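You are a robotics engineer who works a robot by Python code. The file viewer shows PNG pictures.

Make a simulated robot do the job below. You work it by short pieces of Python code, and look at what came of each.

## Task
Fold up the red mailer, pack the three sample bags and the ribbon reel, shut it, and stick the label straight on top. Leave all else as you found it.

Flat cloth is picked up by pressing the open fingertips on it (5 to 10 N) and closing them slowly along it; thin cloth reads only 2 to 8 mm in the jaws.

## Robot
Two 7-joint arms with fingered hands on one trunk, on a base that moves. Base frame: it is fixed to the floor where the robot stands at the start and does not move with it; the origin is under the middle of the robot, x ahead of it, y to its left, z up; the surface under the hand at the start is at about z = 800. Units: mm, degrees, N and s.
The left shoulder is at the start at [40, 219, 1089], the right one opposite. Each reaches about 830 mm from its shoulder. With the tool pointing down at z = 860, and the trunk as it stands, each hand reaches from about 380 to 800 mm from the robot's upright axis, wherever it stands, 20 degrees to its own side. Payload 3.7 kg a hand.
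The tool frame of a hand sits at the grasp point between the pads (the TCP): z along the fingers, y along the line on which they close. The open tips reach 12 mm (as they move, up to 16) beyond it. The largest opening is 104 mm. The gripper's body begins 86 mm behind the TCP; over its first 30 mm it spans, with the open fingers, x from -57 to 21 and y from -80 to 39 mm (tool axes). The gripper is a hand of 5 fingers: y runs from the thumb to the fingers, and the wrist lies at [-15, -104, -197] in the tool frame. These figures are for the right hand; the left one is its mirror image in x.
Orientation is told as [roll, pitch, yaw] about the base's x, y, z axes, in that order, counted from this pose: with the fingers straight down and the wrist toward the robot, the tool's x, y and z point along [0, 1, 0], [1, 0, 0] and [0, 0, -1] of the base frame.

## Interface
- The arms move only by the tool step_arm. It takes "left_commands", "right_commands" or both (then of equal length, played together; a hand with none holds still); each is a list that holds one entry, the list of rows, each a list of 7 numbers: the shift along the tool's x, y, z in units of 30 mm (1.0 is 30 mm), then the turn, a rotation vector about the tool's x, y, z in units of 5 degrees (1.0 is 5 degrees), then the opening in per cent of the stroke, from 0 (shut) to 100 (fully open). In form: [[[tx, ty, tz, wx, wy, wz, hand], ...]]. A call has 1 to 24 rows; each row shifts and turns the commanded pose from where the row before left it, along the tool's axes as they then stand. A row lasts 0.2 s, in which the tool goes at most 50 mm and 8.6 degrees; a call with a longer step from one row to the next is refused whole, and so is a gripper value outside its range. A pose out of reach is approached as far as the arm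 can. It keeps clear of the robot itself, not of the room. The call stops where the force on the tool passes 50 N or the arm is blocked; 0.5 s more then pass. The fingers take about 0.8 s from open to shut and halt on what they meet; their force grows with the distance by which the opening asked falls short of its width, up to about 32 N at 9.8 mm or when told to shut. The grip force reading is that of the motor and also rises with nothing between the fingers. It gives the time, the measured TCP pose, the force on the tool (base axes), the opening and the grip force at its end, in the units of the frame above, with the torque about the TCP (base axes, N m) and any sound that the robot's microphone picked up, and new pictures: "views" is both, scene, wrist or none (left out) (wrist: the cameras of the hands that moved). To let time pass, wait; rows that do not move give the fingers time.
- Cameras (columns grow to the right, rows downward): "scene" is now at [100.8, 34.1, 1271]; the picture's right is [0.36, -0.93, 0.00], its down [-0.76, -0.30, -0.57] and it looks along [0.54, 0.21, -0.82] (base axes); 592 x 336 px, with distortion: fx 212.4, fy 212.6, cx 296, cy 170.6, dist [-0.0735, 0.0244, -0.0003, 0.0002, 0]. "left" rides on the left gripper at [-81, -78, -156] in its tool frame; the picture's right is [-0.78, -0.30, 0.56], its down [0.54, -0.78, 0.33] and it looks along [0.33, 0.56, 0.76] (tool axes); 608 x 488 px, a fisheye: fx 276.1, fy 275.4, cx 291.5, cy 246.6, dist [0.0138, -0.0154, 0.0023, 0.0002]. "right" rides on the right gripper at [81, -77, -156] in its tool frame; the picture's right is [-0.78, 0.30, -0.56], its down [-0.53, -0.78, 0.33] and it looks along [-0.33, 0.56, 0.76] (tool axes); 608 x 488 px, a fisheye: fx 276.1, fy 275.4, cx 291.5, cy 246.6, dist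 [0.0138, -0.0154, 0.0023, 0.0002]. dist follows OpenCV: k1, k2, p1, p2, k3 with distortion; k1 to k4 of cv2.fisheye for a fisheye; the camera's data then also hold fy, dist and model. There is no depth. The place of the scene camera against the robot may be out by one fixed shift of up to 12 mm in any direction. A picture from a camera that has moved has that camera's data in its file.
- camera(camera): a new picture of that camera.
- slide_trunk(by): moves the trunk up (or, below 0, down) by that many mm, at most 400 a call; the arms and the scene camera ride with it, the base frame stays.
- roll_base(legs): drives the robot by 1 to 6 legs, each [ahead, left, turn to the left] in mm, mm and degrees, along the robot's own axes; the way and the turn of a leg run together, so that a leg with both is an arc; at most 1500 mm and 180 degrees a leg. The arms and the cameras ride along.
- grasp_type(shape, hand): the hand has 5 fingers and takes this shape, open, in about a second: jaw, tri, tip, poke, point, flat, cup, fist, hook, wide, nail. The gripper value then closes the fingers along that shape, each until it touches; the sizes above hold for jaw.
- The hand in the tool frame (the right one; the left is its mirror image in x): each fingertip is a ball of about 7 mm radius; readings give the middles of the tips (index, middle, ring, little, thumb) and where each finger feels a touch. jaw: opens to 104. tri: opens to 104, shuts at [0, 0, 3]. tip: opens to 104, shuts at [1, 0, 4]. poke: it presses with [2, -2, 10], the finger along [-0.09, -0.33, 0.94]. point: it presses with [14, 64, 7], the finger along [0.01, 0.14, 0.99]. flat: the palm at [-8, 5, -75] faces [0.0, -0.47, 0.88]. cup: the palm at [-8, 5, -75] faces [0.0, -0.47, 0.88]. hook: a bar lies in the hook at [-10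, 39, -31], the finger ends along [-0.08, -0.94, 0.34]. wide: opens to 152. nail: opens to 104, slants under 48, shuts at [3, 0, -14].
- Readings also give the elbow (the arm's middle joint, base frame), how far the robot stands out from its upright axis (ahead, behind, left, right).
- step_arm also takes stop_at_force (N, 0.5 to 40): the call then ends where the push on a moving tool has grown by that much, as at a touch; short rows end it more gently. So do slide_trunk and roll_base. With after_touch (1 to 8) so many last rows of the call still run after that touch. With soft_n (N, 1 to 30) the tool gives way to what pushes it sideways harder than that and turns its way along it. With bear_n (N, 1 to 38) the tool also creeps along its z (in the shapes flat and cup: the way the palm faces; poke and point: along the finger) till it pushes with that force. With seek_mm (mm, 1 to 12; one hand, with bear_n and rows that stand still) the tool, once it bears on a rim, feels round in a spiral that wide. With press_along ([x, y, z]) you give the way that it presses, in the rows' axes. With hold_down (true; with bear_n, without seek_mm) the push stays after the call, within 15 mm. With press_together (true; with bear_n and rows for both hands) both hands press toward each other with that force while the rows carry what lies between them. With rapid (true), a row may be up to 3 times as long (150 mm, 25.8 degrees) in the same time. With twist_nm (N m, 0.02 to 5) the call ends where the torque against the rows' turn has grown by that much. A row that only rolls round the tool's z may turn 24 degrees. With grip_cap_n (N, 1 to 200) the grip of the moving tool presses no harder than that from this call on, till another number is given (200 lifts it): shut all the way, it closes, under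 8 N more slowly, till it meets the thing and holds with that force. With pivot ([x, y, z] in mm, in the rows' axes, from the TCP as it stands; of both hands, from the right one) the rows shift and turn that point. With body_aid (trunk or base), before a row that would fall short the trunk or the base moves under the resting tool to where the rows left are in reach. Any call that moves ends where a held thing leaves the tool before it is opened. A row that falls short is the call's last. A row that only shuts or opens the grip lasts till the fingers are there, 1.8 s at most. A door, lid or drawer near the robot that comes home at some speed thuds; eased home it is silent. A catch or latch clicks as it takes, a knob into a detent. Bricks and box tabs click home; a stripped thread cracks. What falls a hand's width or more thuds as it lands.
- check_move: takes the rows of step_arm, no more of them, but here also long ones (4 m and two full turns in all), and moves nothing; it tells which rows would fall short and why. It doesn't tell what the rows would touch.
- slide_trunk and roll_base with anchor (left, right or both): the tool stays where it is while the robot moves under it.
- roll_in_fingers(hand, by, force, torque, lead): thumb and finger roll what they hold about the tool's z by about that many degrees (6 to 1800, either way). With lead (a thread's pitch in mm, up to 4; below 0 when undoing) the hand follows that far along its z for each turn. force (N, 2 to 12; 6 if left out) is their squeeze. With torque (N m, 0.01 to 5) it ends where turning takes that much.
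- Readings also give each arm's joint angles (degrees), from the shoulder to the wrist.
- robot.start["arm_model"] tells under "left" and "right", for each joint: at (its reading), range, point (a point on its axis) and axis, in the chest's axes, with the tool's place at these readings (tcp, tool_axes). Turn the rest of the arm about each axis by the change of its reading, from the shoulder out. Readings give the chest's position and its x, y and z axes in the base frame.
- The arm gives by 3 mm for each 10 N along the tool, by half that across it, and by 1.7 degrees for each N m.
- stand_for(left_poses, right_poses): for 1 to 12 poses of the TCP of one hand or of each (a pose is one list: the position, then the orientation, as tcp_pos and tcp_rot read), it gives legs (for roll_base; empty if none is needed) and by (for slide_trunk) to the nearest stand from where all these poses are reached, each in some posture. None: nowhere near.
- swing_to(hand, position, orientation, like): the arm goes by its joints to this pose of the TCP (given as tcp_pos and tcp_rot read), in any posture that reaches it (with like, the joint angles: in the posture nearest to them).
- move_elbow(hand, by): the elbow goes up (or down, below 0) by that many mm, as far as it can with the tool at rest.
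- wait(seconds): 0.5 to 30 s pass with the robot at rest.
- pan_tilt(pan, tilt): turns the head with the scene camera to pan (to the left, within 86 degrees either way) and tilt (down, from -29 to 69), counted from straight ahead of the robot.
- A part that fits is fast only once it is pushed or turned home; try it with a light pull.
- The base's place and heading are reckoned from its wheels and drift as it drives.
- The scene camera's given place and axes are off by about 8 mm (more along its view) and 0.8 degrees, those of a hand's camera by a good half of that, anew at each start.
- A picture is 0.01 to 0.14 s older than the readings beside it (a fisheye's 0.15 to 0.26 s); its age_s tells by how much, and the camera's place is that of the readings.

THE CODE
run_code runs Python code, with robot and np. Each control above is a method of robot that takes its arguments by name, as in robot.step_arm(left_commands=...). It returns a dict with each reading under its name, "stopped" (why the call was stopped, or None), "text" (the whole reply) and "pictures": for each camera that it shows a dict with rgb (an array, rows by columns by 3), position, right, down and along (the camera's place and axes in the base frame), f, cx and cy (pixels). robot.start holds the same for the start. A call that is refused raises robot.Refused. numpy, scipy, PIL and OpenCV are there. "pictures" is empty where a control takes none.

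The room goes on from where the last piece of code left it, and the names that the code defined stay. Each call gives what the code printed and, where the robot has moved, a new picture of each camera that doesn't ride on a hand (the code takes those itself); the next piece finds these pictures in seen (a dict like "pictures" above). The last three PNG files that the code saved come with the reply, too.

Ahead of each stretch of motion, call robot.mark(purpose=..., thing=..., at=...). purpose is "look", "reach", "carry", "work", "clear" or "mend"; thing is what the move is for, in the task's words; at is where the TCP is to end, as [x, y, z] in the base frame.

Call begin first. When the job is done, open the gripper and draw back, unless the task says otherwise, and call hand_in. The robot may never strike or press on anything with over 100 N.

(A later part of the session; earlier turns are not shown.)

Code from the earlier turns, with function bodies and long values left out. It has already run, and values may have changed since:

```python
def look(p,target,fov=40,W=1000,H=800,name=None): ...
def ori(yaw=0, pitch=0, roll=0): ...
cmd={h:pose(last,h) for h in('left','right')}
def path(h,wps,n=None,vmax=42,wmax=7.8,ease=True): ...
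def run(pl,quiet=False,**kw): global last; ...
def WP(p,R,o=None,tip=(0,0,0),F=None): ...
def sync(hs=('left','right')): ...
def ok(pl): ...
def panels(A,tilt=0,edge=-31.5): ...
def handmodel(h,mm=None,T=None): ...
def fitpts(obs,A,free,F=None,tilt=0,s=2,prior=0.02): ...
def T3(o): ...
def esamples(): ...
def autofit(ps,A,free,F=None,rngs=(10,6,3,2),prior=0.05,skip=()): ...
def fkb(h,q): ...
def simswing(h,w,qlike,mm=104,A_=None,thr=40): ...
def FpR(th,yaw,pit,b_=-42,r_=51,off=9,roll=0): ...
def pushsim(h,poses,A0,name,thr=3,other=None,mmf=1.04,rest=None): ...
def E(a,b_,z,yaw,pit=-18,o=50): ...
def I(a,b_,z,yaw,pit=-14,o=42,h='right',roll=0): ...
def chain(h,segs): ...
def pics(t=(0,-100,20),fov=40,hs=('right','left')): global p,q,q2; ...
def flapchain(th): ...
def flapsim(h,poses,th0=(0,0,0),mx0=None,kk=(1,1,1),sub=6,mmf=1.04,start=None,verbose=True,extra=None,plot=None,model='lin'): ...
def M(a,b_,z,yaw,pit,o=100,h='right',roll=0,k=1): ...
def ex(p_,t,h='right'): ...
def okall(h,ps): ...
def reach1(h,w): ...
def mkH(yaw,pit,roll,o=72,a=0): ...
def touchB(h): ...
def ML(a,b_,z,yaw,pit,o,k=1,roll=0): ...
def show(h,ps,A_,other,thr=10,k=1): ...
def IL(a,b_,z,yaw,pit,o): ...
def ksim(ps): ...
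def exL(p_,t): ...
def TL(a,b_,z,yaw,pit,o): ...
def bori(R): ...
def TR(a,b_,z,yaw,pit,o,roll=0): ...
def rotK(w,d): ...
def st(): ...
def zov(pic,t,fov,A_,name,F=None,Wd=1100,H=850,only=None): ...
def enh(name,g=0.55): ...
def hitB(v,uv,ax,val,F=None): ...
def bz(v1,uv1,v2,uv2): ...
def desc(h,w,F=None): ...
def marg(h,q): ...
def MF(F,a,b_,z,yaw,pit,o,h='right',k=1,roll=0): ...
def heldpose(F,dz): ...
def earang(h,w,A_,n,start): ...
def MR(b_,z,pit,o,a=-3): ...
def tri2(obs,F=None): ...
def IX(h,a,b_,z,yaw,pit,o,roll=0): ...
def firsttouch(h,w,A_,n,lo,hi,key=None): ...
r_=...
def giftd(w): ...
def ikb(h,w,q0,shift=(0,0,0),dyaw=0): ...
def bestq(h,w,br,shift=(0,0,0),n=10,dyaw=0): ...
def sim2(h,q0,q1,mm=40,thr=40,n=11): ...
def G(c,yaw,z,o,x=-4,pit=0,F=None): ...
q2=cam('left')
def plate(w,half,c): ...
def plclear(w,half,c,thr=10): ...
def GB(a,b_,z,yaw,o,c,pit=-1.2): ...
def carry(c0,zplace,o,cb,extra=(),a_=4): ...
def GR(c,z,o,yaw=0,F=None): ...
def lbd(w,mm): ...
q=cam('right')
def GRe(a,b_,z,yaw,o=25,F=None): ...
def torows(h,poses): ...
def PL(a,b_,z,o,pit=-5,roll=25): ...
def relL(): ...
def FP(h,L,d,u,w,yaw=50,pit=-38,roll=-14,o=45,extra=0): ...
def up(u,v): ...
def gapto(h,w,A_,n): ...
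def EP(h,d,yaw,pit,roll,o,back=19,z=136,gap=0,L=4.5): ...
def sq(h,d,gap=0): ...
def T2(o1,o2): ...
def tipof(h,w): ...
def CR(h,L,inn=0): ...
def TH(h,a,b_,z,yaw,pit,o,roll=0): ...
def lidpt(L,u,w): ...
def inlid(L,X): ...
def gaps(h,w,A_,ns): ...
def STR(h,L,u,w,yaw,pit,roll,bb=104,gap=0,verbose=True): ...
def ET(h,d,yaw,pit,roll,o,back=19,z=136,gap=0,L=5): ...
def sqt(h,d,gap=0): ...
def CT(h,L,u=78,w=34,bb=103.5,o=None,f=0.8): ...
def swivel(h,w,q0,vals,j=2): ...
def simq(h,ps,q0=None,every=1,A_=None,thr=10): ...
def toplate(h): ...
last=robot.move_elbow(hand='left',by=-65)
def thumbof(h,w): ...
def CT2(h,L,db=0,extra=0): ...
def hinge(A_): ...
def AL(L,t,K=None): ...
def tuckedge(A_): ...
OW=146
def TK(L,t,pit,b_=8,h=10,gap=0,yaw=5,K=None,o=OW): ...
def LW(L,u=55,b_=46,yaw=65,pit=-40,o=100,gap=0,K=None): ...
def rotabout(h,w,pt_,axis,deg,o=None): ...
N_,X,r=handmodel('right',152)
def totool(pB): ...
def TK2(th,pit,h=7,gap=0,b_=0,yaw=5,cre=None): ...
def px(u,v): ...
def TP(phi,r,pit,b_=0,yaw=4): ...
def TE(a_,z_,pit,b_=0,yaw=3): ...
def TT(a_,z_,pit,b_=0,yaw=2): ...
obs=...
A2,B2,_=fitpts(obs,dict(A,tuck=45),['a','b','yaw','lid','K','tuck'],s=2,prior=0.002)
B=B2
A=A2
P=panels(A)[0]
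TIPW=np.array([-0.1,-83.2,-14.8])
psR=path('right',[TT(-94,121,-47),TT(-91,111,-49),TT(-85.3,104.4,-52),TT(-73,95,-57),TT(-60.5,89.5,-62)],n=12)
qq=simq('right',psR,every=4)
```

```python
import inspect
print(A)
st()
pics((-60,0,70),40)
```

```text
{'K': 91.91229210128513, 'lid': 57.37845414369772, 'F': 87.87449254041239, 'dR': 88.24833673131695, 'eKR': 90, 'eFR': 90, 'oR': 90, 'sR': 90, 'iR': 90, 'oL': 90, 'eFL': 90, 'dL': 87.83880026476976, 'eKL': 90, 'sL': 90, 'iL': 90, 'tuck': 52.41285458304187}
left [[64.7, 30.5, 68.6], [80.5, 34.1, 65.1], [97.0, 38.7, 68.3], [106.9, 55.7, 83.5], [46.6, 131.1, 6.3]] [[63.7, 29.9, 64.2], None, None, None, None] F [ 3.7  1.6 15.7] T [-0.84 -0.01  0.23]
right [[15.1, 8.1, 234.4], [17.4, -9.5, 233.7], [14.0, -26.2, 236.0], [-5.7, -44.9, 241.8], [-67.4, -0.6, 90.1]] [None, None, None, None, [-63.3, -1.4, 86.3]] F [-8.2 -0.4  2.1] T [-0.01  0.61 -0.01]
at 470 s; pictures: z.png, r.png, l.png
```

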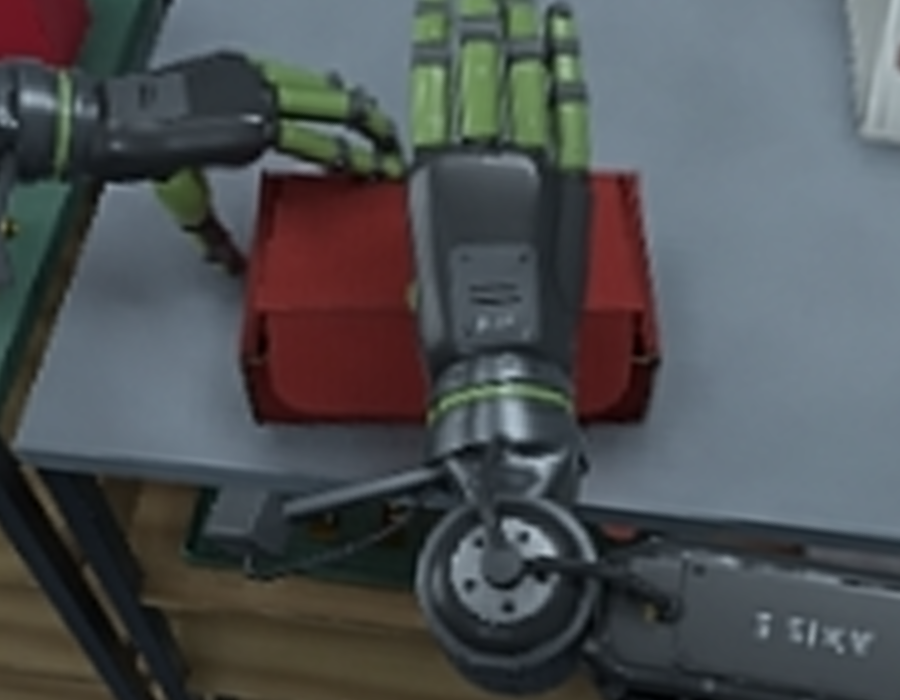

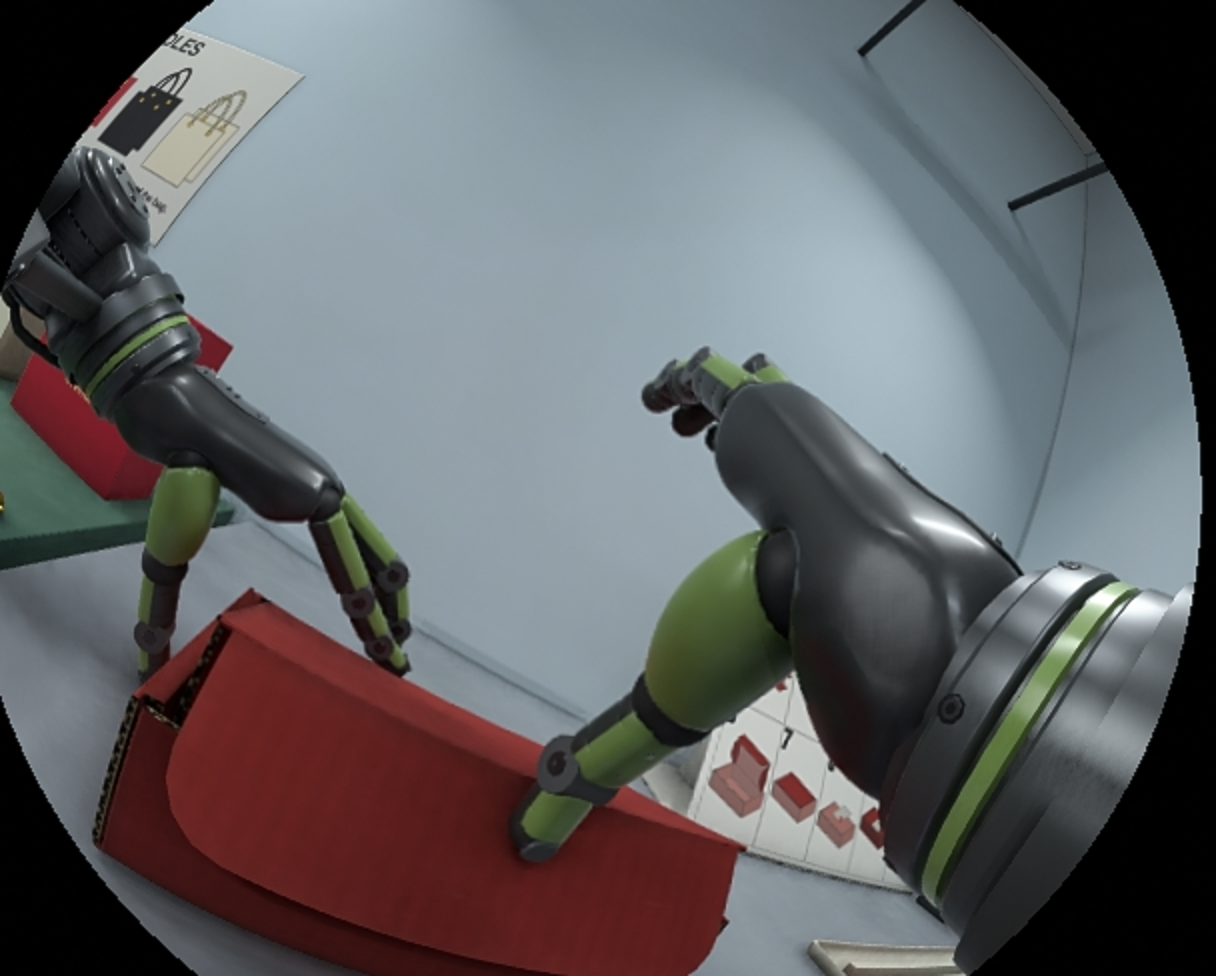

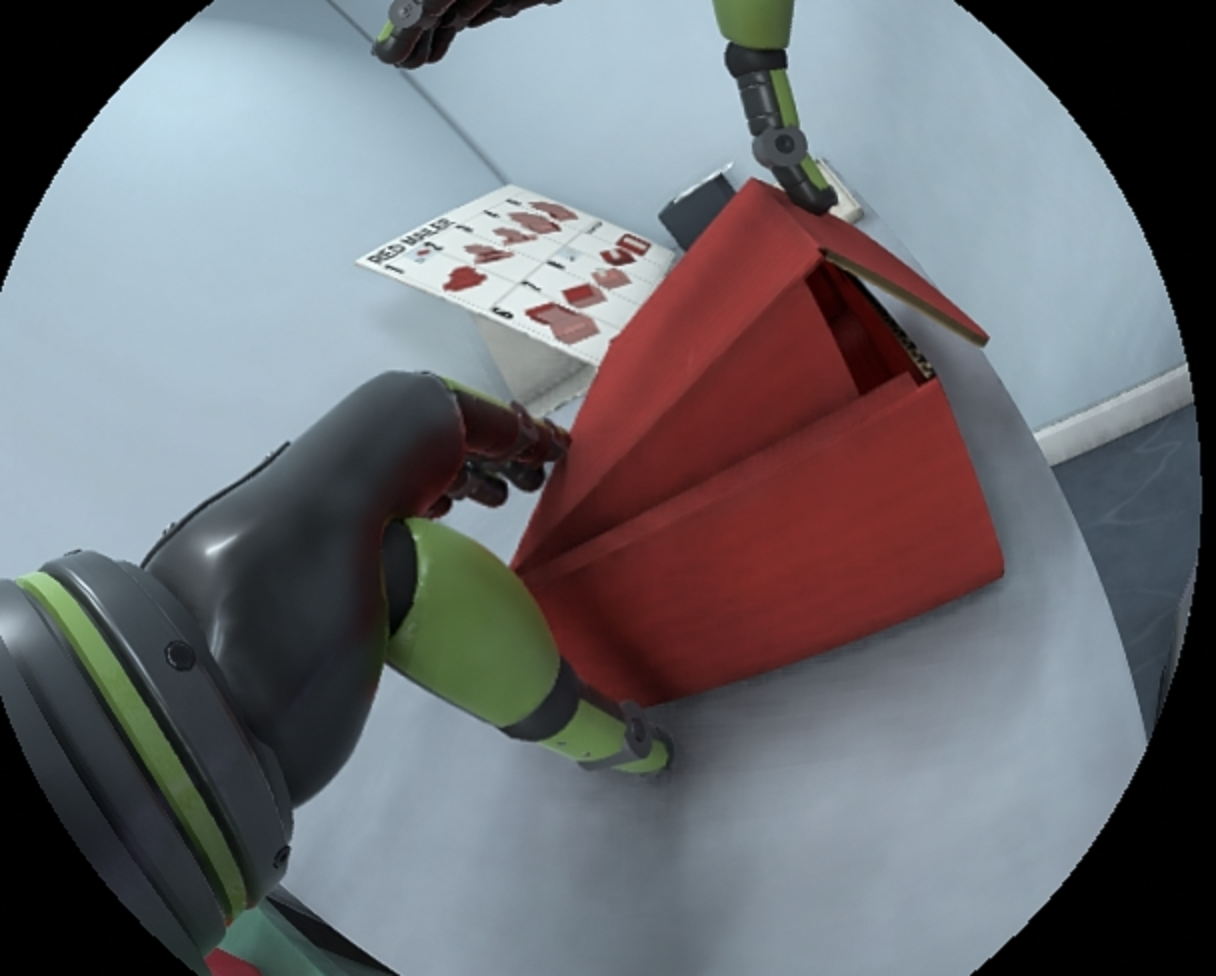

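```python
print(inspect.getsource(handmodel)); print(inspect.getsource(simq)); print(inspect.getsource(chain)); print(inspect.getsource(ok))
N_,X,r_=handmodel('right',146)
for n,x,rr in zip(N_,X,r_):
    if 'th' in n.lower(): print(n,np.round(x,1),round(float(rr),1))
def Lt(E,H=(64.4,62.2)):
    d=np.array(E)-H;D=np.linalg.norm(d);t=np.degrees(np.arccos((D*D-129.5**2-57**2)/(2*129.5*57)))
    return np.degrees(np.arctan2(-d[0],d[1]))-np.degrees(np.arcsin(57*np.sin(np.radians(t))/D)),t
for E in [(-106,70),(-98,65),(-88,68),(-78,78),(-68,80),(-61,76),(-62,66),(-62,56)]: print(E,np.round(Lt(E),1))
print(last['right_joint_angles'] if 'right_joint_angles' in last else [k for k in last])
```

```text
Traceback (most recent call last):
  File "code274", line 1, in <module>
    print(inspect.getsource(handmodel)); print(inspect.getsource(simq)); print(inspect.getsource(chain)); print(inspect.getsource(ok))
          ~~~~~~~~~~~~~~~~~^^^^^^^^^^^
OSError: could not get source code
at 470 s; pictures: none, as the robot has not moved
```

```python
N_,X,r_=handmodel('right',146)
for n,x,rr in zip(N_,X,r_):
    if 'th' in n.lower(): print(n,np.round(x,1),round(float(rr),1))
def Lt(E,H=(64.4,62.2)):
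    d=np.array(E)-H;D=np.linalg.norm(d);t=np.degrees(np.arccos((D*D-129.5**2-57**2)/(2*129.5*57)))
    return np.degrees(np.arctan2(-d[0],d[1]))-np.degrees(np.arcsin(57*np.sin(np.radians(t))/D)),t
for E in [(-106,70),(-98,65),(-88,68),(-78,78),(-68,80),(-61,76),(-62,66),(-62,56)]: print(E,np.round(Lt(E),1))
print([k for k in last]); print(last['right_fingertips'])
```

```text
then [  4. -20. -90.] 19.0
then [  3.7 -30.4 -80.6] 19.5
then [  3.3 -40.7 -71.2] 20.0
thbP [  3.3 -40.7 -71.2] 18.0
thbP [  3.1 -46.8 -66. ] 15.7
thbP [  2.9 -52.9 -60.8] 13.3
thbP [  2.7 -59.  -55.6] 11.0
thb [  2.7 -59.  -55.6] 11.0
thb [  2.5 -62.5 -48.3] 10.3
thb [  2.4 -66.  -41.1] 9.7
thb [  2.2 -69.4 -33.8] 9.0
thb [  2.  -72.9 -26.5] 8.3
thb [  1.8 -76.3 -19.3] 7.7
thb [  1.6 -79.8 -12. ] 7.0
(-106, 70) [72.1 52.1]
(-98, 65) [70.6 64.5]
(-88, 68) [66.4 77.3]
(-78, 78) [60.2 88. ]
(-68, 80) [57.4 98.5]
(-61, 76) [ 58.  106.1]
(-62, 66) [ 62.6 105.8]
(-62, 56) [ 67.1 105.7]
['stopped', 'text', 'time', 'left_tcp_pos', 'left_tcp_rot', 'left_ft_force', 'left_still pressing with', 'left_ft_torque', 'left_opening', 'left_grip_force', 'left_shape', 'left_fingertips', 'left_touch', 'left_joint angles', 'left_elbow', 'right_tcp_pos', 'right_tcp_rot', 'right_ft_force', 'right_ft_torque', 'right_opening', 'right_grip_force', 'right_shape', 'right_fingertips', 'right_touch', 'right_joint angles', 'right_elbow', "right joints allow a turn about the tool's z of", 'trunk travel left (down, up)', 'robot x, y, heading', 'stands out', 'chest position', 'chest axes', 'head pan, tilt', 'pictures']
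[[6.3, 82.7, -14.6], [-11.4, 83.0, -12.8], [-27.9, 83.1, -17.3], [-46.0, 78.2, -37.9], [0.2, -83.6, -16.1]]
at 470 s; pictures: none, as the robot has not moved
```

```python
sync(['right'])
ps=path('right',[TT(-84,99,-62),TT(-108,93,-62),TT(-123,76,-62),TT(-123,62,-62)],vmax=14)
simq('right',ps,every=3)
if ok({'right':ps}):
    robot.mark(purpose='mend',thing="tuck flap of the red mailer",at=[float(v) for v in ps[-1][0]])
    run({'right':ps},stop_at_force=12);st();pics((-60,0,70),40)
```

```text
idx [ 13.   8. 238.] mid [ 12.  -9. 236.] thb [-69.   1.  93.] ori [  0. -61.   2.] o 146 | [ 45.  16. -90.  99. -54. -76.  97.] | 
  idx [-19.   9. 243.] mid [-19.  -8. 241.] thb [-98.   2.  97.] ori [ -0. -62.   2.] o 146 | [ 43.  17. -91. 104. -57. -80.  95.] | 
  idx [-43.   9. 223.] mid [-43.  -8. 221.] thb [-122.    2.   77.] ori [ -0. -62.   2.] o 146 | [ 40.  18. -94. 105. -61. -82.  96.] | 
  idx [-43.   9. 208.] mid [-43.  -8. 206.] thb [-122.    2.   62.] ori [ -0. -62.   2.] o 146 | [ 39.  18. -95. 102. -62. -82.  98.] | 
right W [-127.1   36.2  127.9] err [ 3.5  0.7 -0.6] 0.9 F [-0.   0.8 -0.7] open 152.2 grip 0.1
time: 475.4 | left_still pressing with: 16 | left_touch: [[-7.1, 58.3, 5.0], -, -, -, -] | right joints allow a turn about the tool's z of: [80.0, -170.0]
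left [[63.4, 31.3, 68.2], [79.9, 34.1, 64.8], [96.5, 38.6, 68.0], [106.5, 55.6, 83.1], [46.4, 131.2, 6.0]] [[62.0, 30.3, 63.9], None, None, None, None] F [ 1.3  1.4 15.4] T [-0.84 -0.04  0.08]
right [[-43.0, 9.6, 208.2], [-40.5, -8.1, 207.6], [-43.9, -24.7, 209.8], [-63.7, -43.6, 214.9], [-118.6, -0.0, 60.7]] [] F [ 0.1  0.8 -0.7] T [0.01 0.01 0.01]
at 477 s; pictures: scene, z.png, r.png, l.png
```

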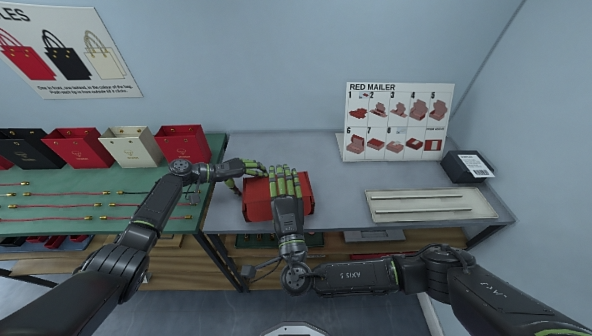

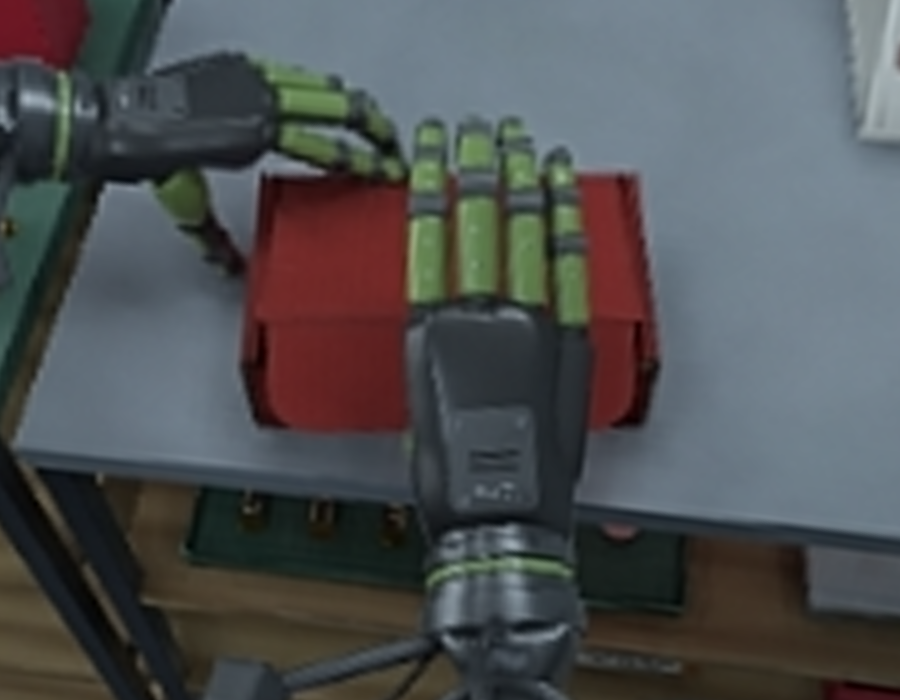

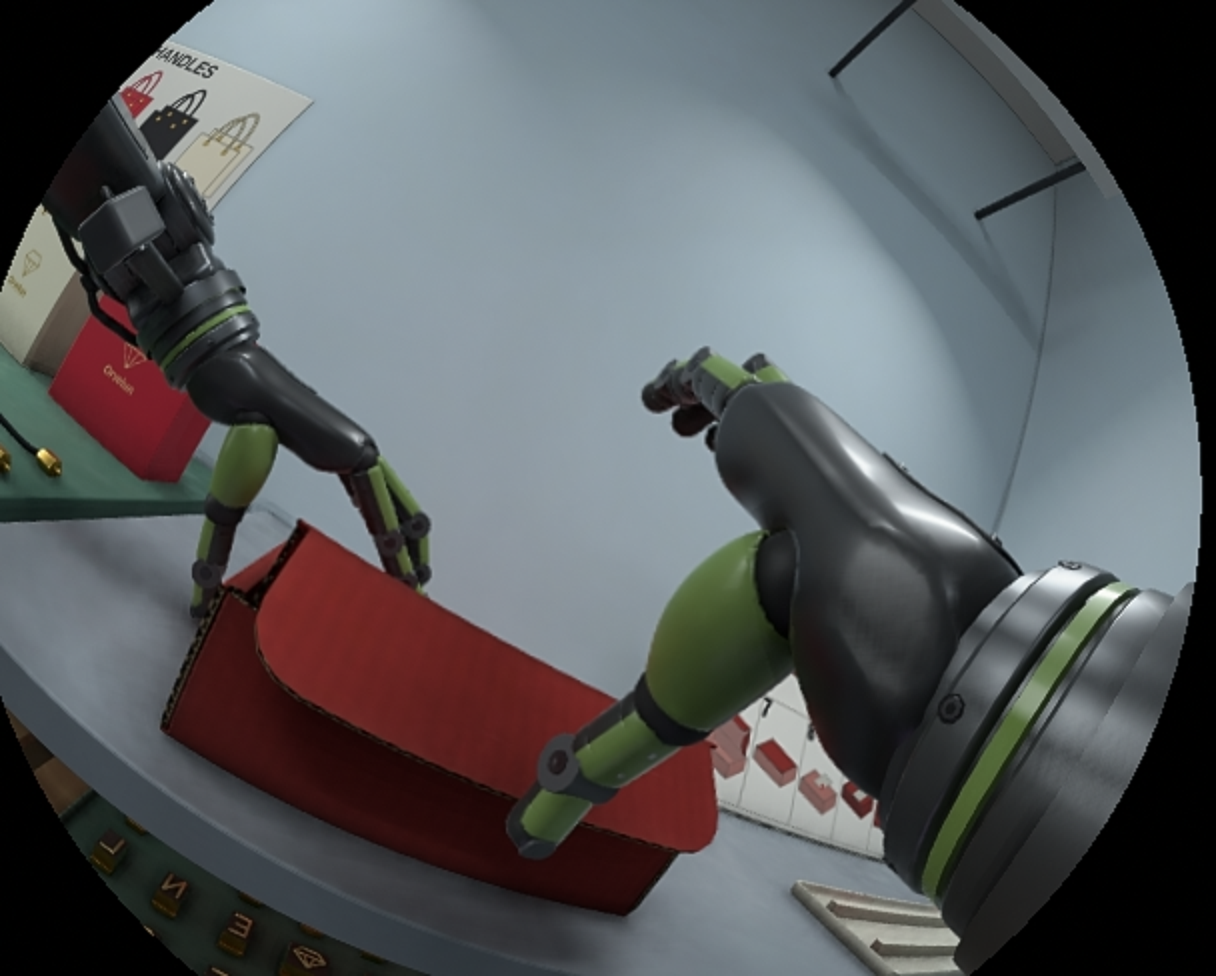

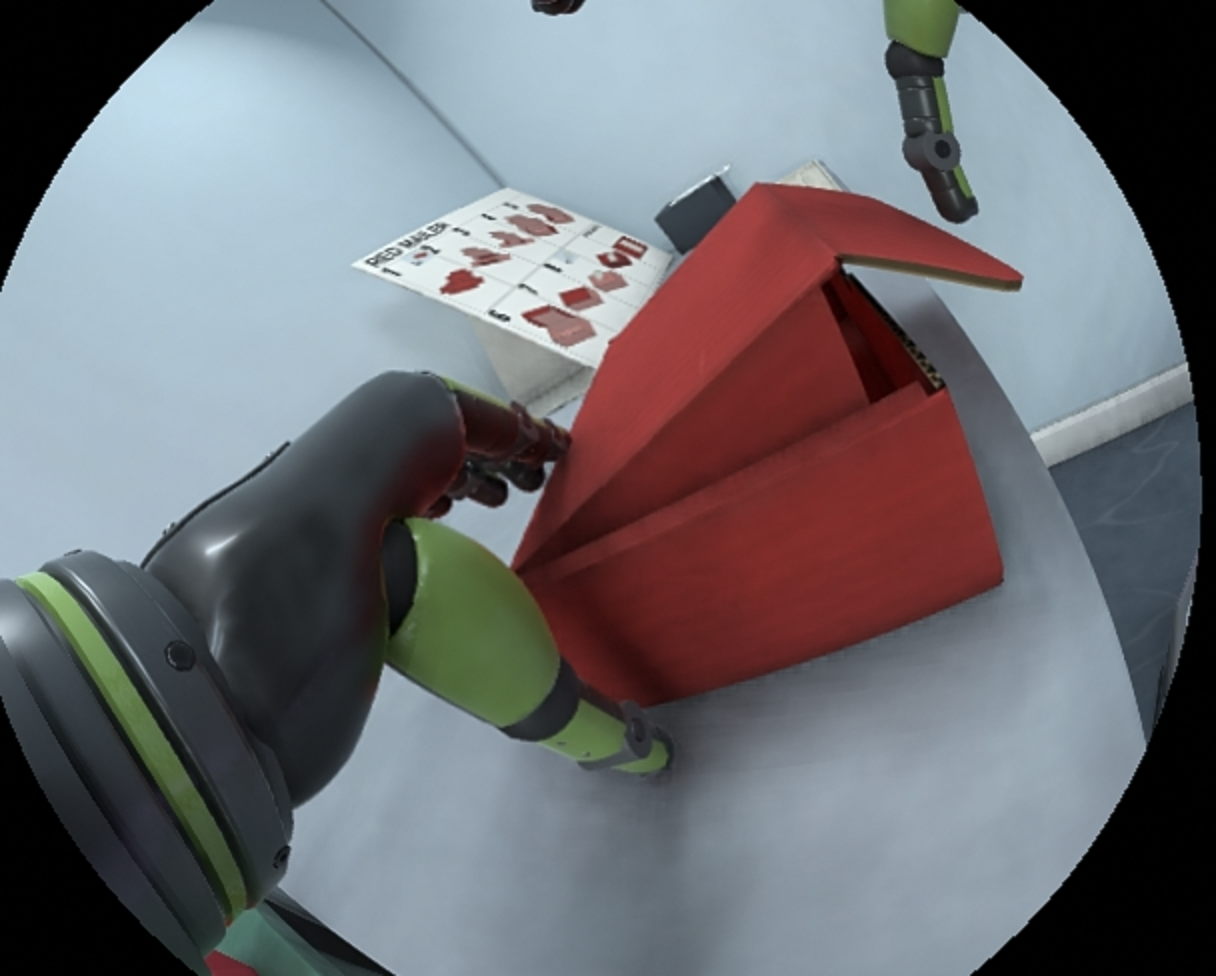

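```python
obs=[(q,'lid',(259,97.5),302,521),(q2,'lid',(259,97.5),838,258),(q2,'lid',(259,-97.5),756,183),
     (q,'oL',(-67.5,171.5),220,586),(q2,'oL',(-67.5,171.5),946,389),(q,'oL',(-67.5,108.5),162,728),(q2,'oL',(-67.5,108.5),1002,578),
     (q,'oR',(-67.5,-108.5),628,915),(q,'tuck',(316,74),300,695),(q,'tuck',(316,-74),690,852)]
A2,F2,tl=fitpts(obs,AL(72,52),['lid','tuck','a','b','yaw'],prior=0.002)
print('edge',tuckedge(A2),B.inv(F2.p(tuckedge(A2))),'L',A2['lid']+A2['K']-90)
print('IP',T2((557,768),(940,150)),'tip',T2((533,838),(958,203)))
print([hitB(q,((u+.5)/2-.5,(v+.5)/2-.5),0,a_) for (u,v) in [(500,792),(590,825)] for a_ in(-108,-104,-100)])
zov(q,(-80,0,70),70,A2,'z.png',F2,only=['lid','tuck','F','oL']);zov(q2,(-70,60,70),60,A2,'z2.png',F2,only=['lid','tuck','F','oL'])
```

```text
{'lid': 73.1, 'tuck': 55.2, 'a': -58.6, 'b': 40.5, 'yaw': 7.0} res [3.6 0.8 0.2 6.1 3.4 3.3 1.9 2.7 1.2 0.3]
edge [-104.23947631    0.           58.79256767] [-103.03978275   -2.14352221   58.79256767] L 75.03972976064767
IP (array([-123.4,    5.7,   82.9]), array([2.3, 2.3])) tip (array([-122.8,   -1.2,   60.1]), array([2.7, 2.7]))
[array([-108. ,    8.4,   60.5]), array([-104. ,    6.4,   58.6]), array([-100. ,    4.4,   56.7]), array([-108. ,  -25. ,   60.3]), array([-104. ,  -28. ,   58.4]), array([-100. ,  -31. ,   56.5])]
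at 477 s; pictures: z.png, z2.png
```

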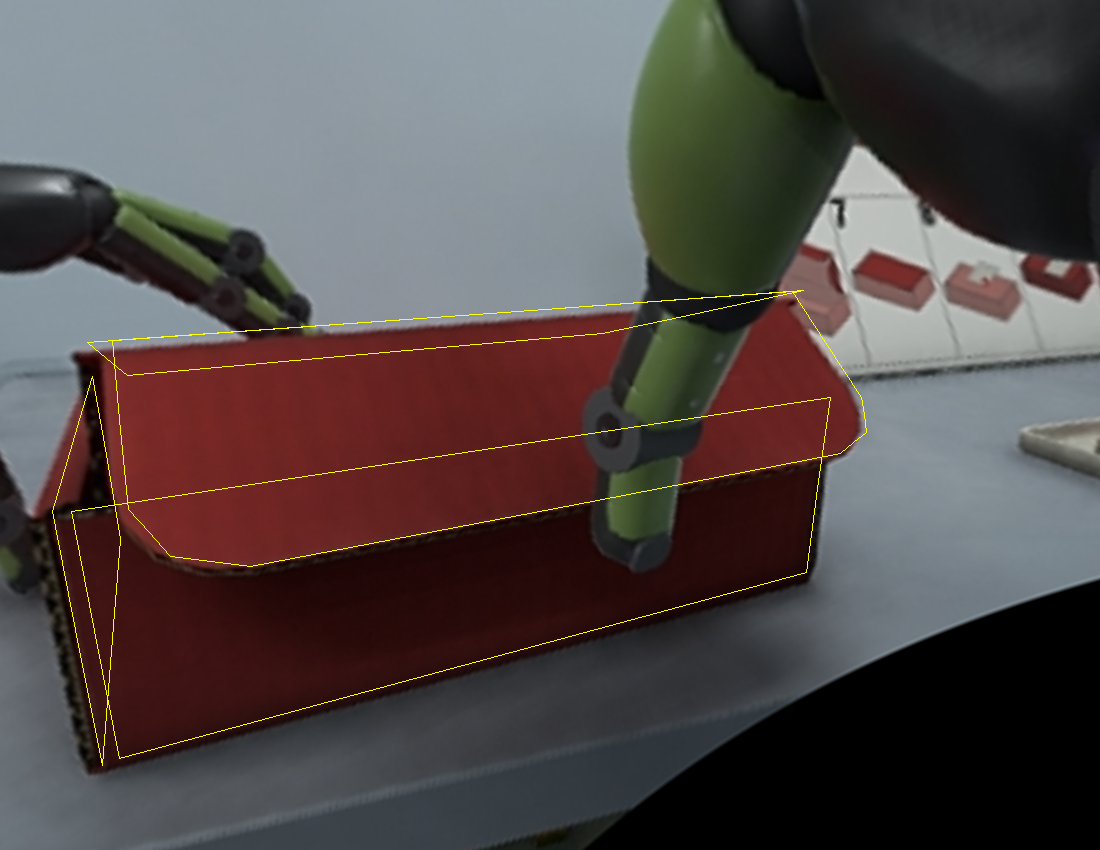

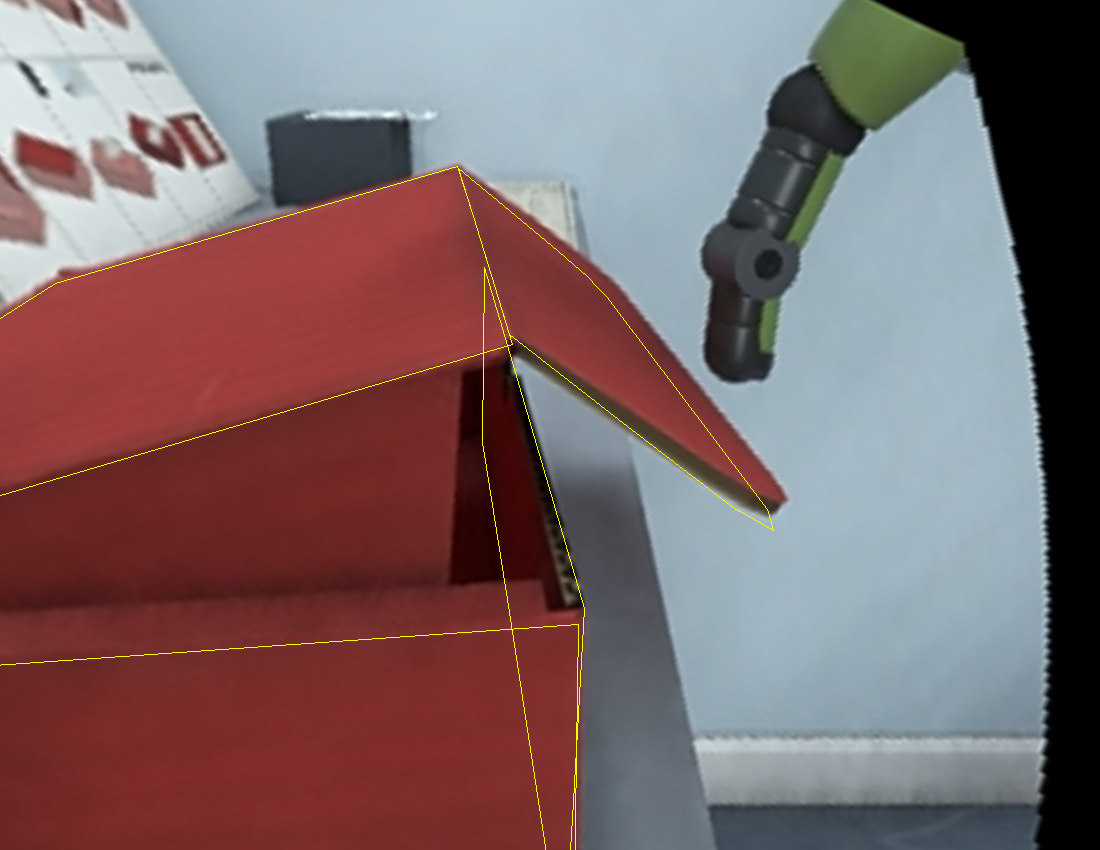

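```python
def TP(E,pit,h=9,b_=0,yaw=1):
    nu=np.radians(pit+58);c=np.array(E,float)-h*np.array([np.sin(nu),np.cos(nu)])-8*np.array([np.cos(nu),-np.sin(nu)])
    return TT(c[0],c[1],pit,b_,yaw)
sync(['right'])
segs=chain('right',[([TP((-107,60),-65),TP((-102,59.5),-66),TP((-94,58),-66),TP((-84,64),-65),TP((-75,77),-61),TP((-66,82),-55)],dict(vmax=5,wmax=3))])
ps=segs[0];print(len(ps));simq('right',ps,every=3)
if okall('right',ps):
    robot.mark(purpose='work',thing="tuck flap of the red mailer",at=[float(v) for v in ps[-1][0]])
    run({'right':ps},stop_at_force=11);st();pics((-60,0,70),40)
    look(q2,B.p((-70,60,70)),60,1100,850,'z.png')
```

```text
17
  idx [-42.   9. 205.] mid [-42.  -8. 203.] thb [-117.    2.   57.] ori [ -0. -63.   2.] o 146 | [ 39.  17. -95. 100. -64. -82. 100.] | 
  idx [-38.   7. 201.] mid [-38.  -9. 199.] thb [-107.    2.   50.] ori [ -0. -66.   1.] o 146 | [ 39.  16. -96.  96. -67. -83. 104.] | 
  idx [-26.   7. 201.] mid [-26.  -9. 198.] thb [-96.   2.  50.] ori [  0. -66.   1.] o 146 | [ 40.  15. -95.  94. -66. -81. 104.] | 
  idx [-13.   7. 207.] mid [-13.  -9. 205.] thb [-87.   2.  59.] ori [ -0. -64.   1.] o 146 | [ 41.  15. -94.  95. -62. -80. 102.] | 
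  idx [  1.   8. 212.] mid [  0.  -9. 210.] thb [-81.   2.  68.] ori [  0. -61.   1.] o 146 | [ 42.  16. -92.  97. -57. -78.  99.] | 
  idx [ 20.   8. 209.] mid [ 19.  -9. 207.] thb [-75.   2.  73.] ori [  0. -56.   1.] o 146 | [ 44.  15. -90.  98. -50. -76.  96.] | 
  idx [ 23.   8. 209.] mid [ 22.  -9. 207.] thb [-73.   2.  73.] ori [  0. -55.   1.] o 146 | [ 44.  15. -89.  98. -49. -76.  95.] | 
right W [-75.7  39.8 135.7] err [-1.1 -1.4  2.6] 0.3 F [-4.   0.1 -1.1] open 151.4 grip 0.0
time: 482.6 | left_still pressing with: 16 | left_touch: [[-7.5, 59.3, 3.9], -, -, -, -] | right_touch: [-, -, -, -, [0.7, -73.2, -13.6]] | right joints allow a turn about the tool's z of: [70.0, -130.0]
left [[65.4, 32.0, 70.2], [81.9, 35.0, 66.8], [98.4, 39.6, 69.9], [108.3, 56.7, 84.9], [47.8, 131.5, 7.4]] [[63.7, 30.7, 67.3], None, None, None, None] F [ 4.7  1.6 16.6] T [-0.92  0.07  0.25]
right [[19.7, 6.9, 211.7], [21.5, -10.8, 211.0], [18.1, -27.3, 213.7], [-1.3, -45.7, 221.6], [-76.1, -0.0, 75.1]] [None, None, None, None, [-69.1, -0.3, 83.6]] F [-4.   0.6 -1.1] T [-0.01  0.11 -0.02]
at 484 s; pictures: scene, r.png, l.png, z.png
```

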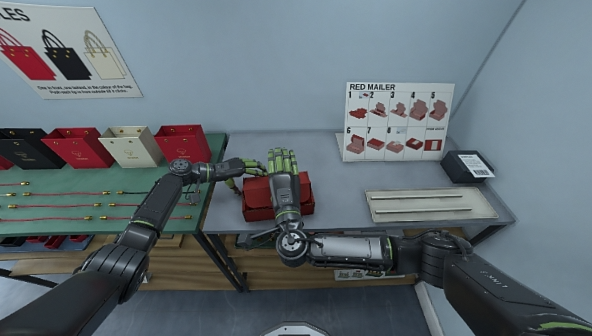

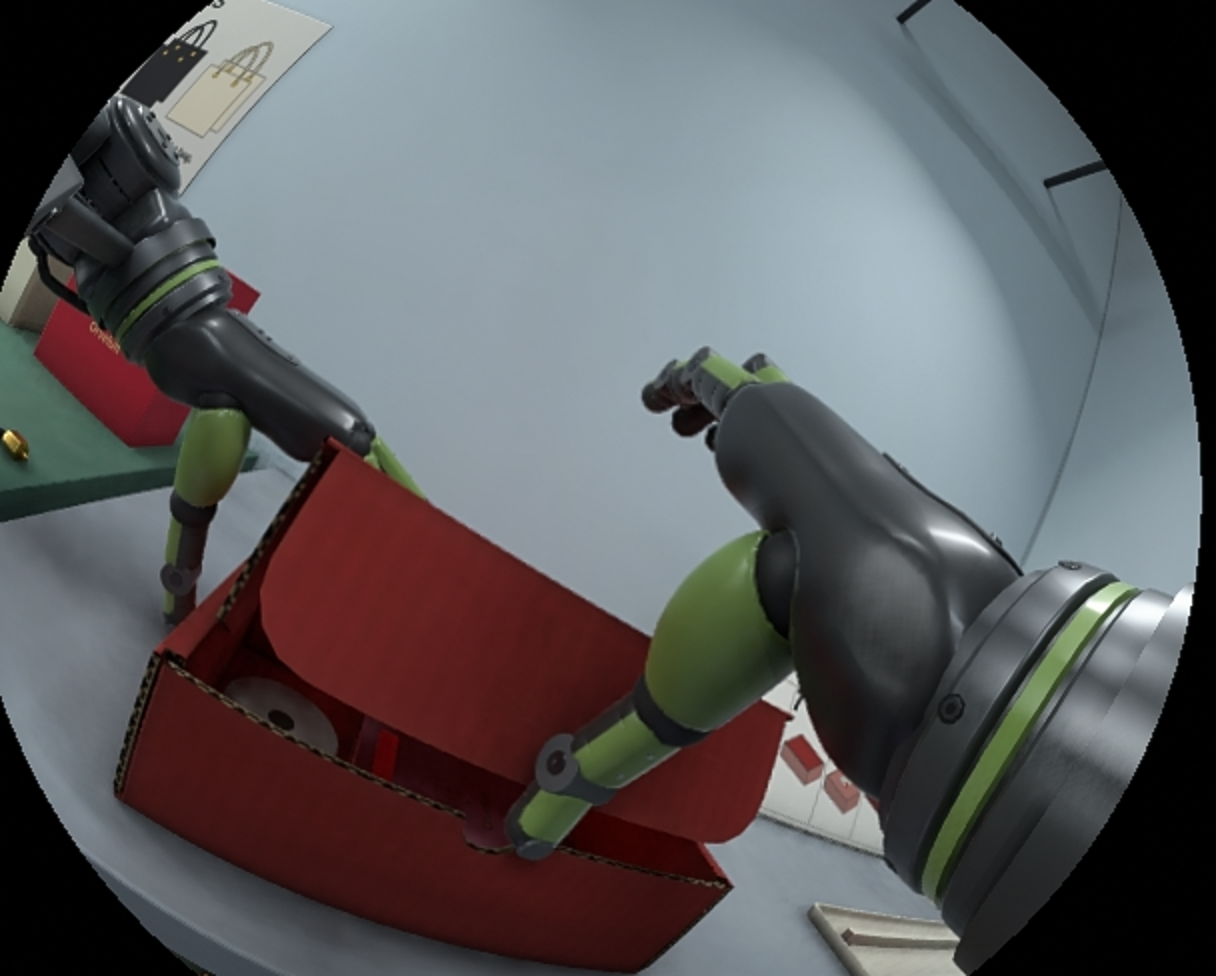

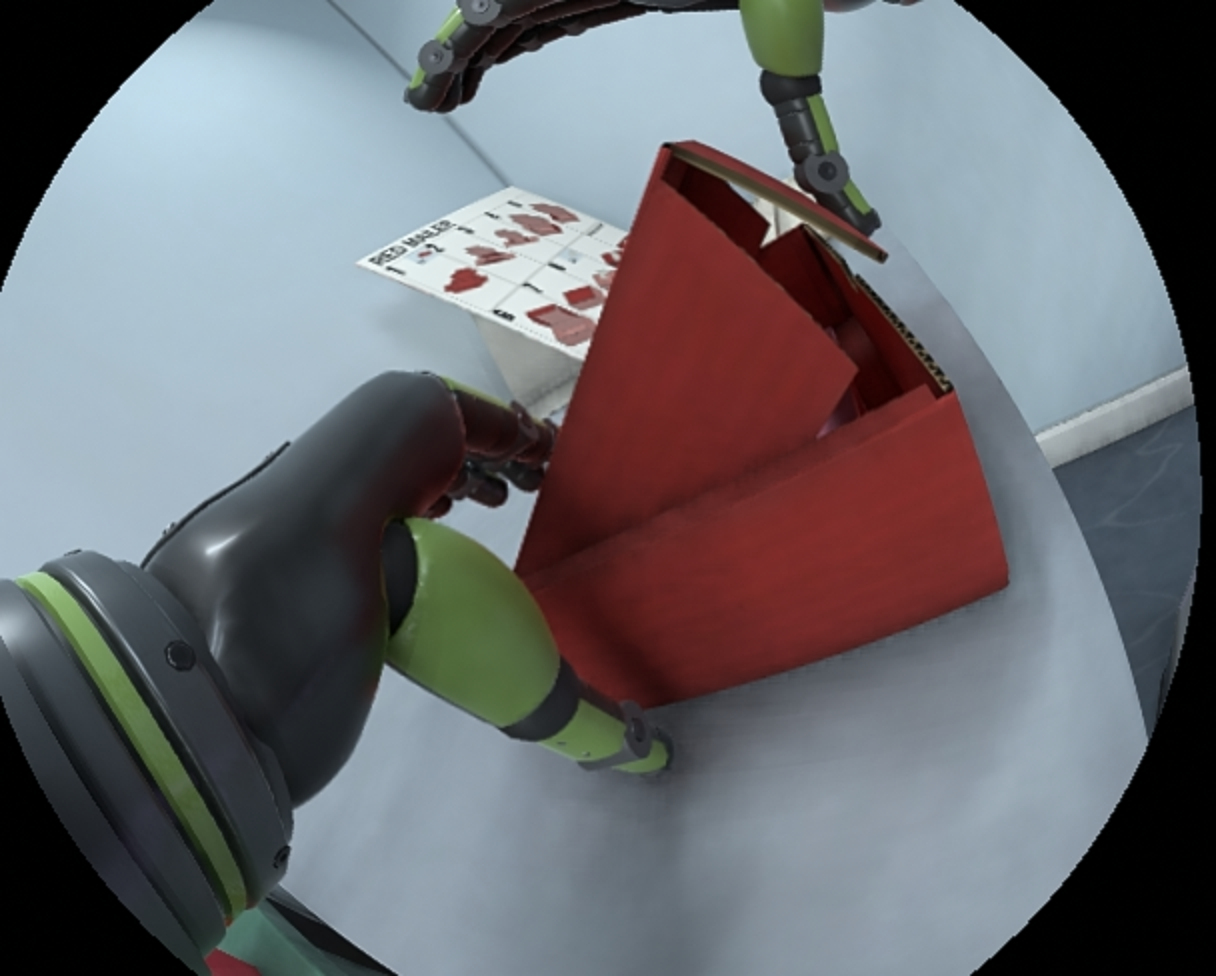

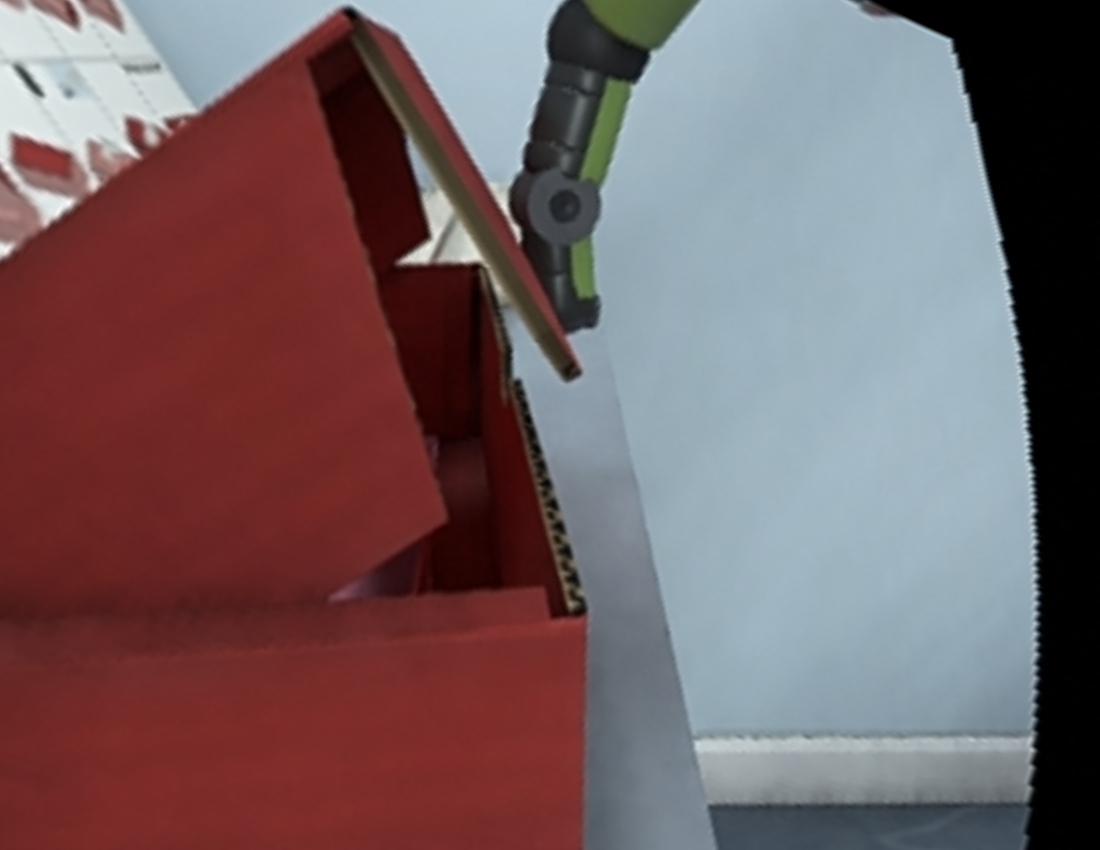

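```python
obs=[(q,'lid',(259,97.5),332,440),(q2,'lid',(259,97.5),666,149),(q,'lid',(259,-97.5),793,718),
     (q,'oL',(-67.5,171.5),155,654),(q2,'oL',(-67.5,171.5),953,394),(q,'oL',(-67.5,108.5),115,795),(q2,'oL',(-67.5,108.5),1008,584),
     (q,'oR',(-67.5,-108.5),636,970),(q,'oR',(-67.5,-171.5),733,886),(q2,'tuck',(316,74),882,262),(q,'tuck',(316,-74),712,842)]
A2,F2,tl=fitpts(obs,AL(57,97),['lid','tuck','a','b','yaw'],prior=0.002)
print('edge',tuckedge(A2),B.inv(F2.p(tuckedge(A2))),'L',A2['lid']+A2['K']-90, 'F2 origin in B',B.inv(F2.o))
print('IP',T2((557,768),(825,172)),'tip',T2((533,838),(860,218)))
print('corners',T2((155,654),(953,394)),'notch L',T2((466,814),(857,277)))
h2=lambda u,v:((u+.5)/2-.5,(v+.5)/2-.5)
for uv in [(466,814),(488,850),(560,847),(400,787),(640,866)]: print(uv,hitB(q,h2(*uv),0,-67),hitB(q,h2(*uv),0,-65))
zov(q,(-67,0,65),35,A2,'z.png',F2,only=['lid','tuck','F','oL']);zov(q2,(-66,20,70),35,A2,'z2.png',F2,only=['lid','tuck','F','oL'])
```

```text
{'lid': 55.0, 'tuck': 94.6, 'a': -59.4, 'b': 41.3, 'yaw': 6.8} res [3.7 2.3 0.3 1.1 1.6 0.7 1.4 0.7 1.7 0.4 1.1]
edge [-71.32669821   0.          82.77504684] [-70.83624439  -0.8777888   82.77504684] L 56.91567811230533 F2 origin in B [ 0.48953392 -0.5155379   0.        ]
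IP (array([-79.2,   3.9,  97.2]), array([0.6, 0.6])) tip (array([-82.6,  -2.3,  74.9]), array([0.7, 0.7]))
corners (array([-68.1, 107.8,  62.6]), array([0.1, 0.1])) notch L (array([-67.9,  10.9,  61.8]), array([1.2, 1.2]))
(466, 814) [-67.   10.3  62.6] [-65.    9.2  61. ]
(488, 850) [-67.   -3.7  51.6] [-65.   -5.   49.9]
(560, 847) [-67.  -24.3  62. ] [-65.  -25.9  60.5]
(400, 787) [-67.   31.9  62.7] [-65.   31.2  61.2]
(640, 866) [-67.  -58.2  63.1] [-65.  -60.4  61.6]
at 484 s; pictures: z.png, z2.png
```

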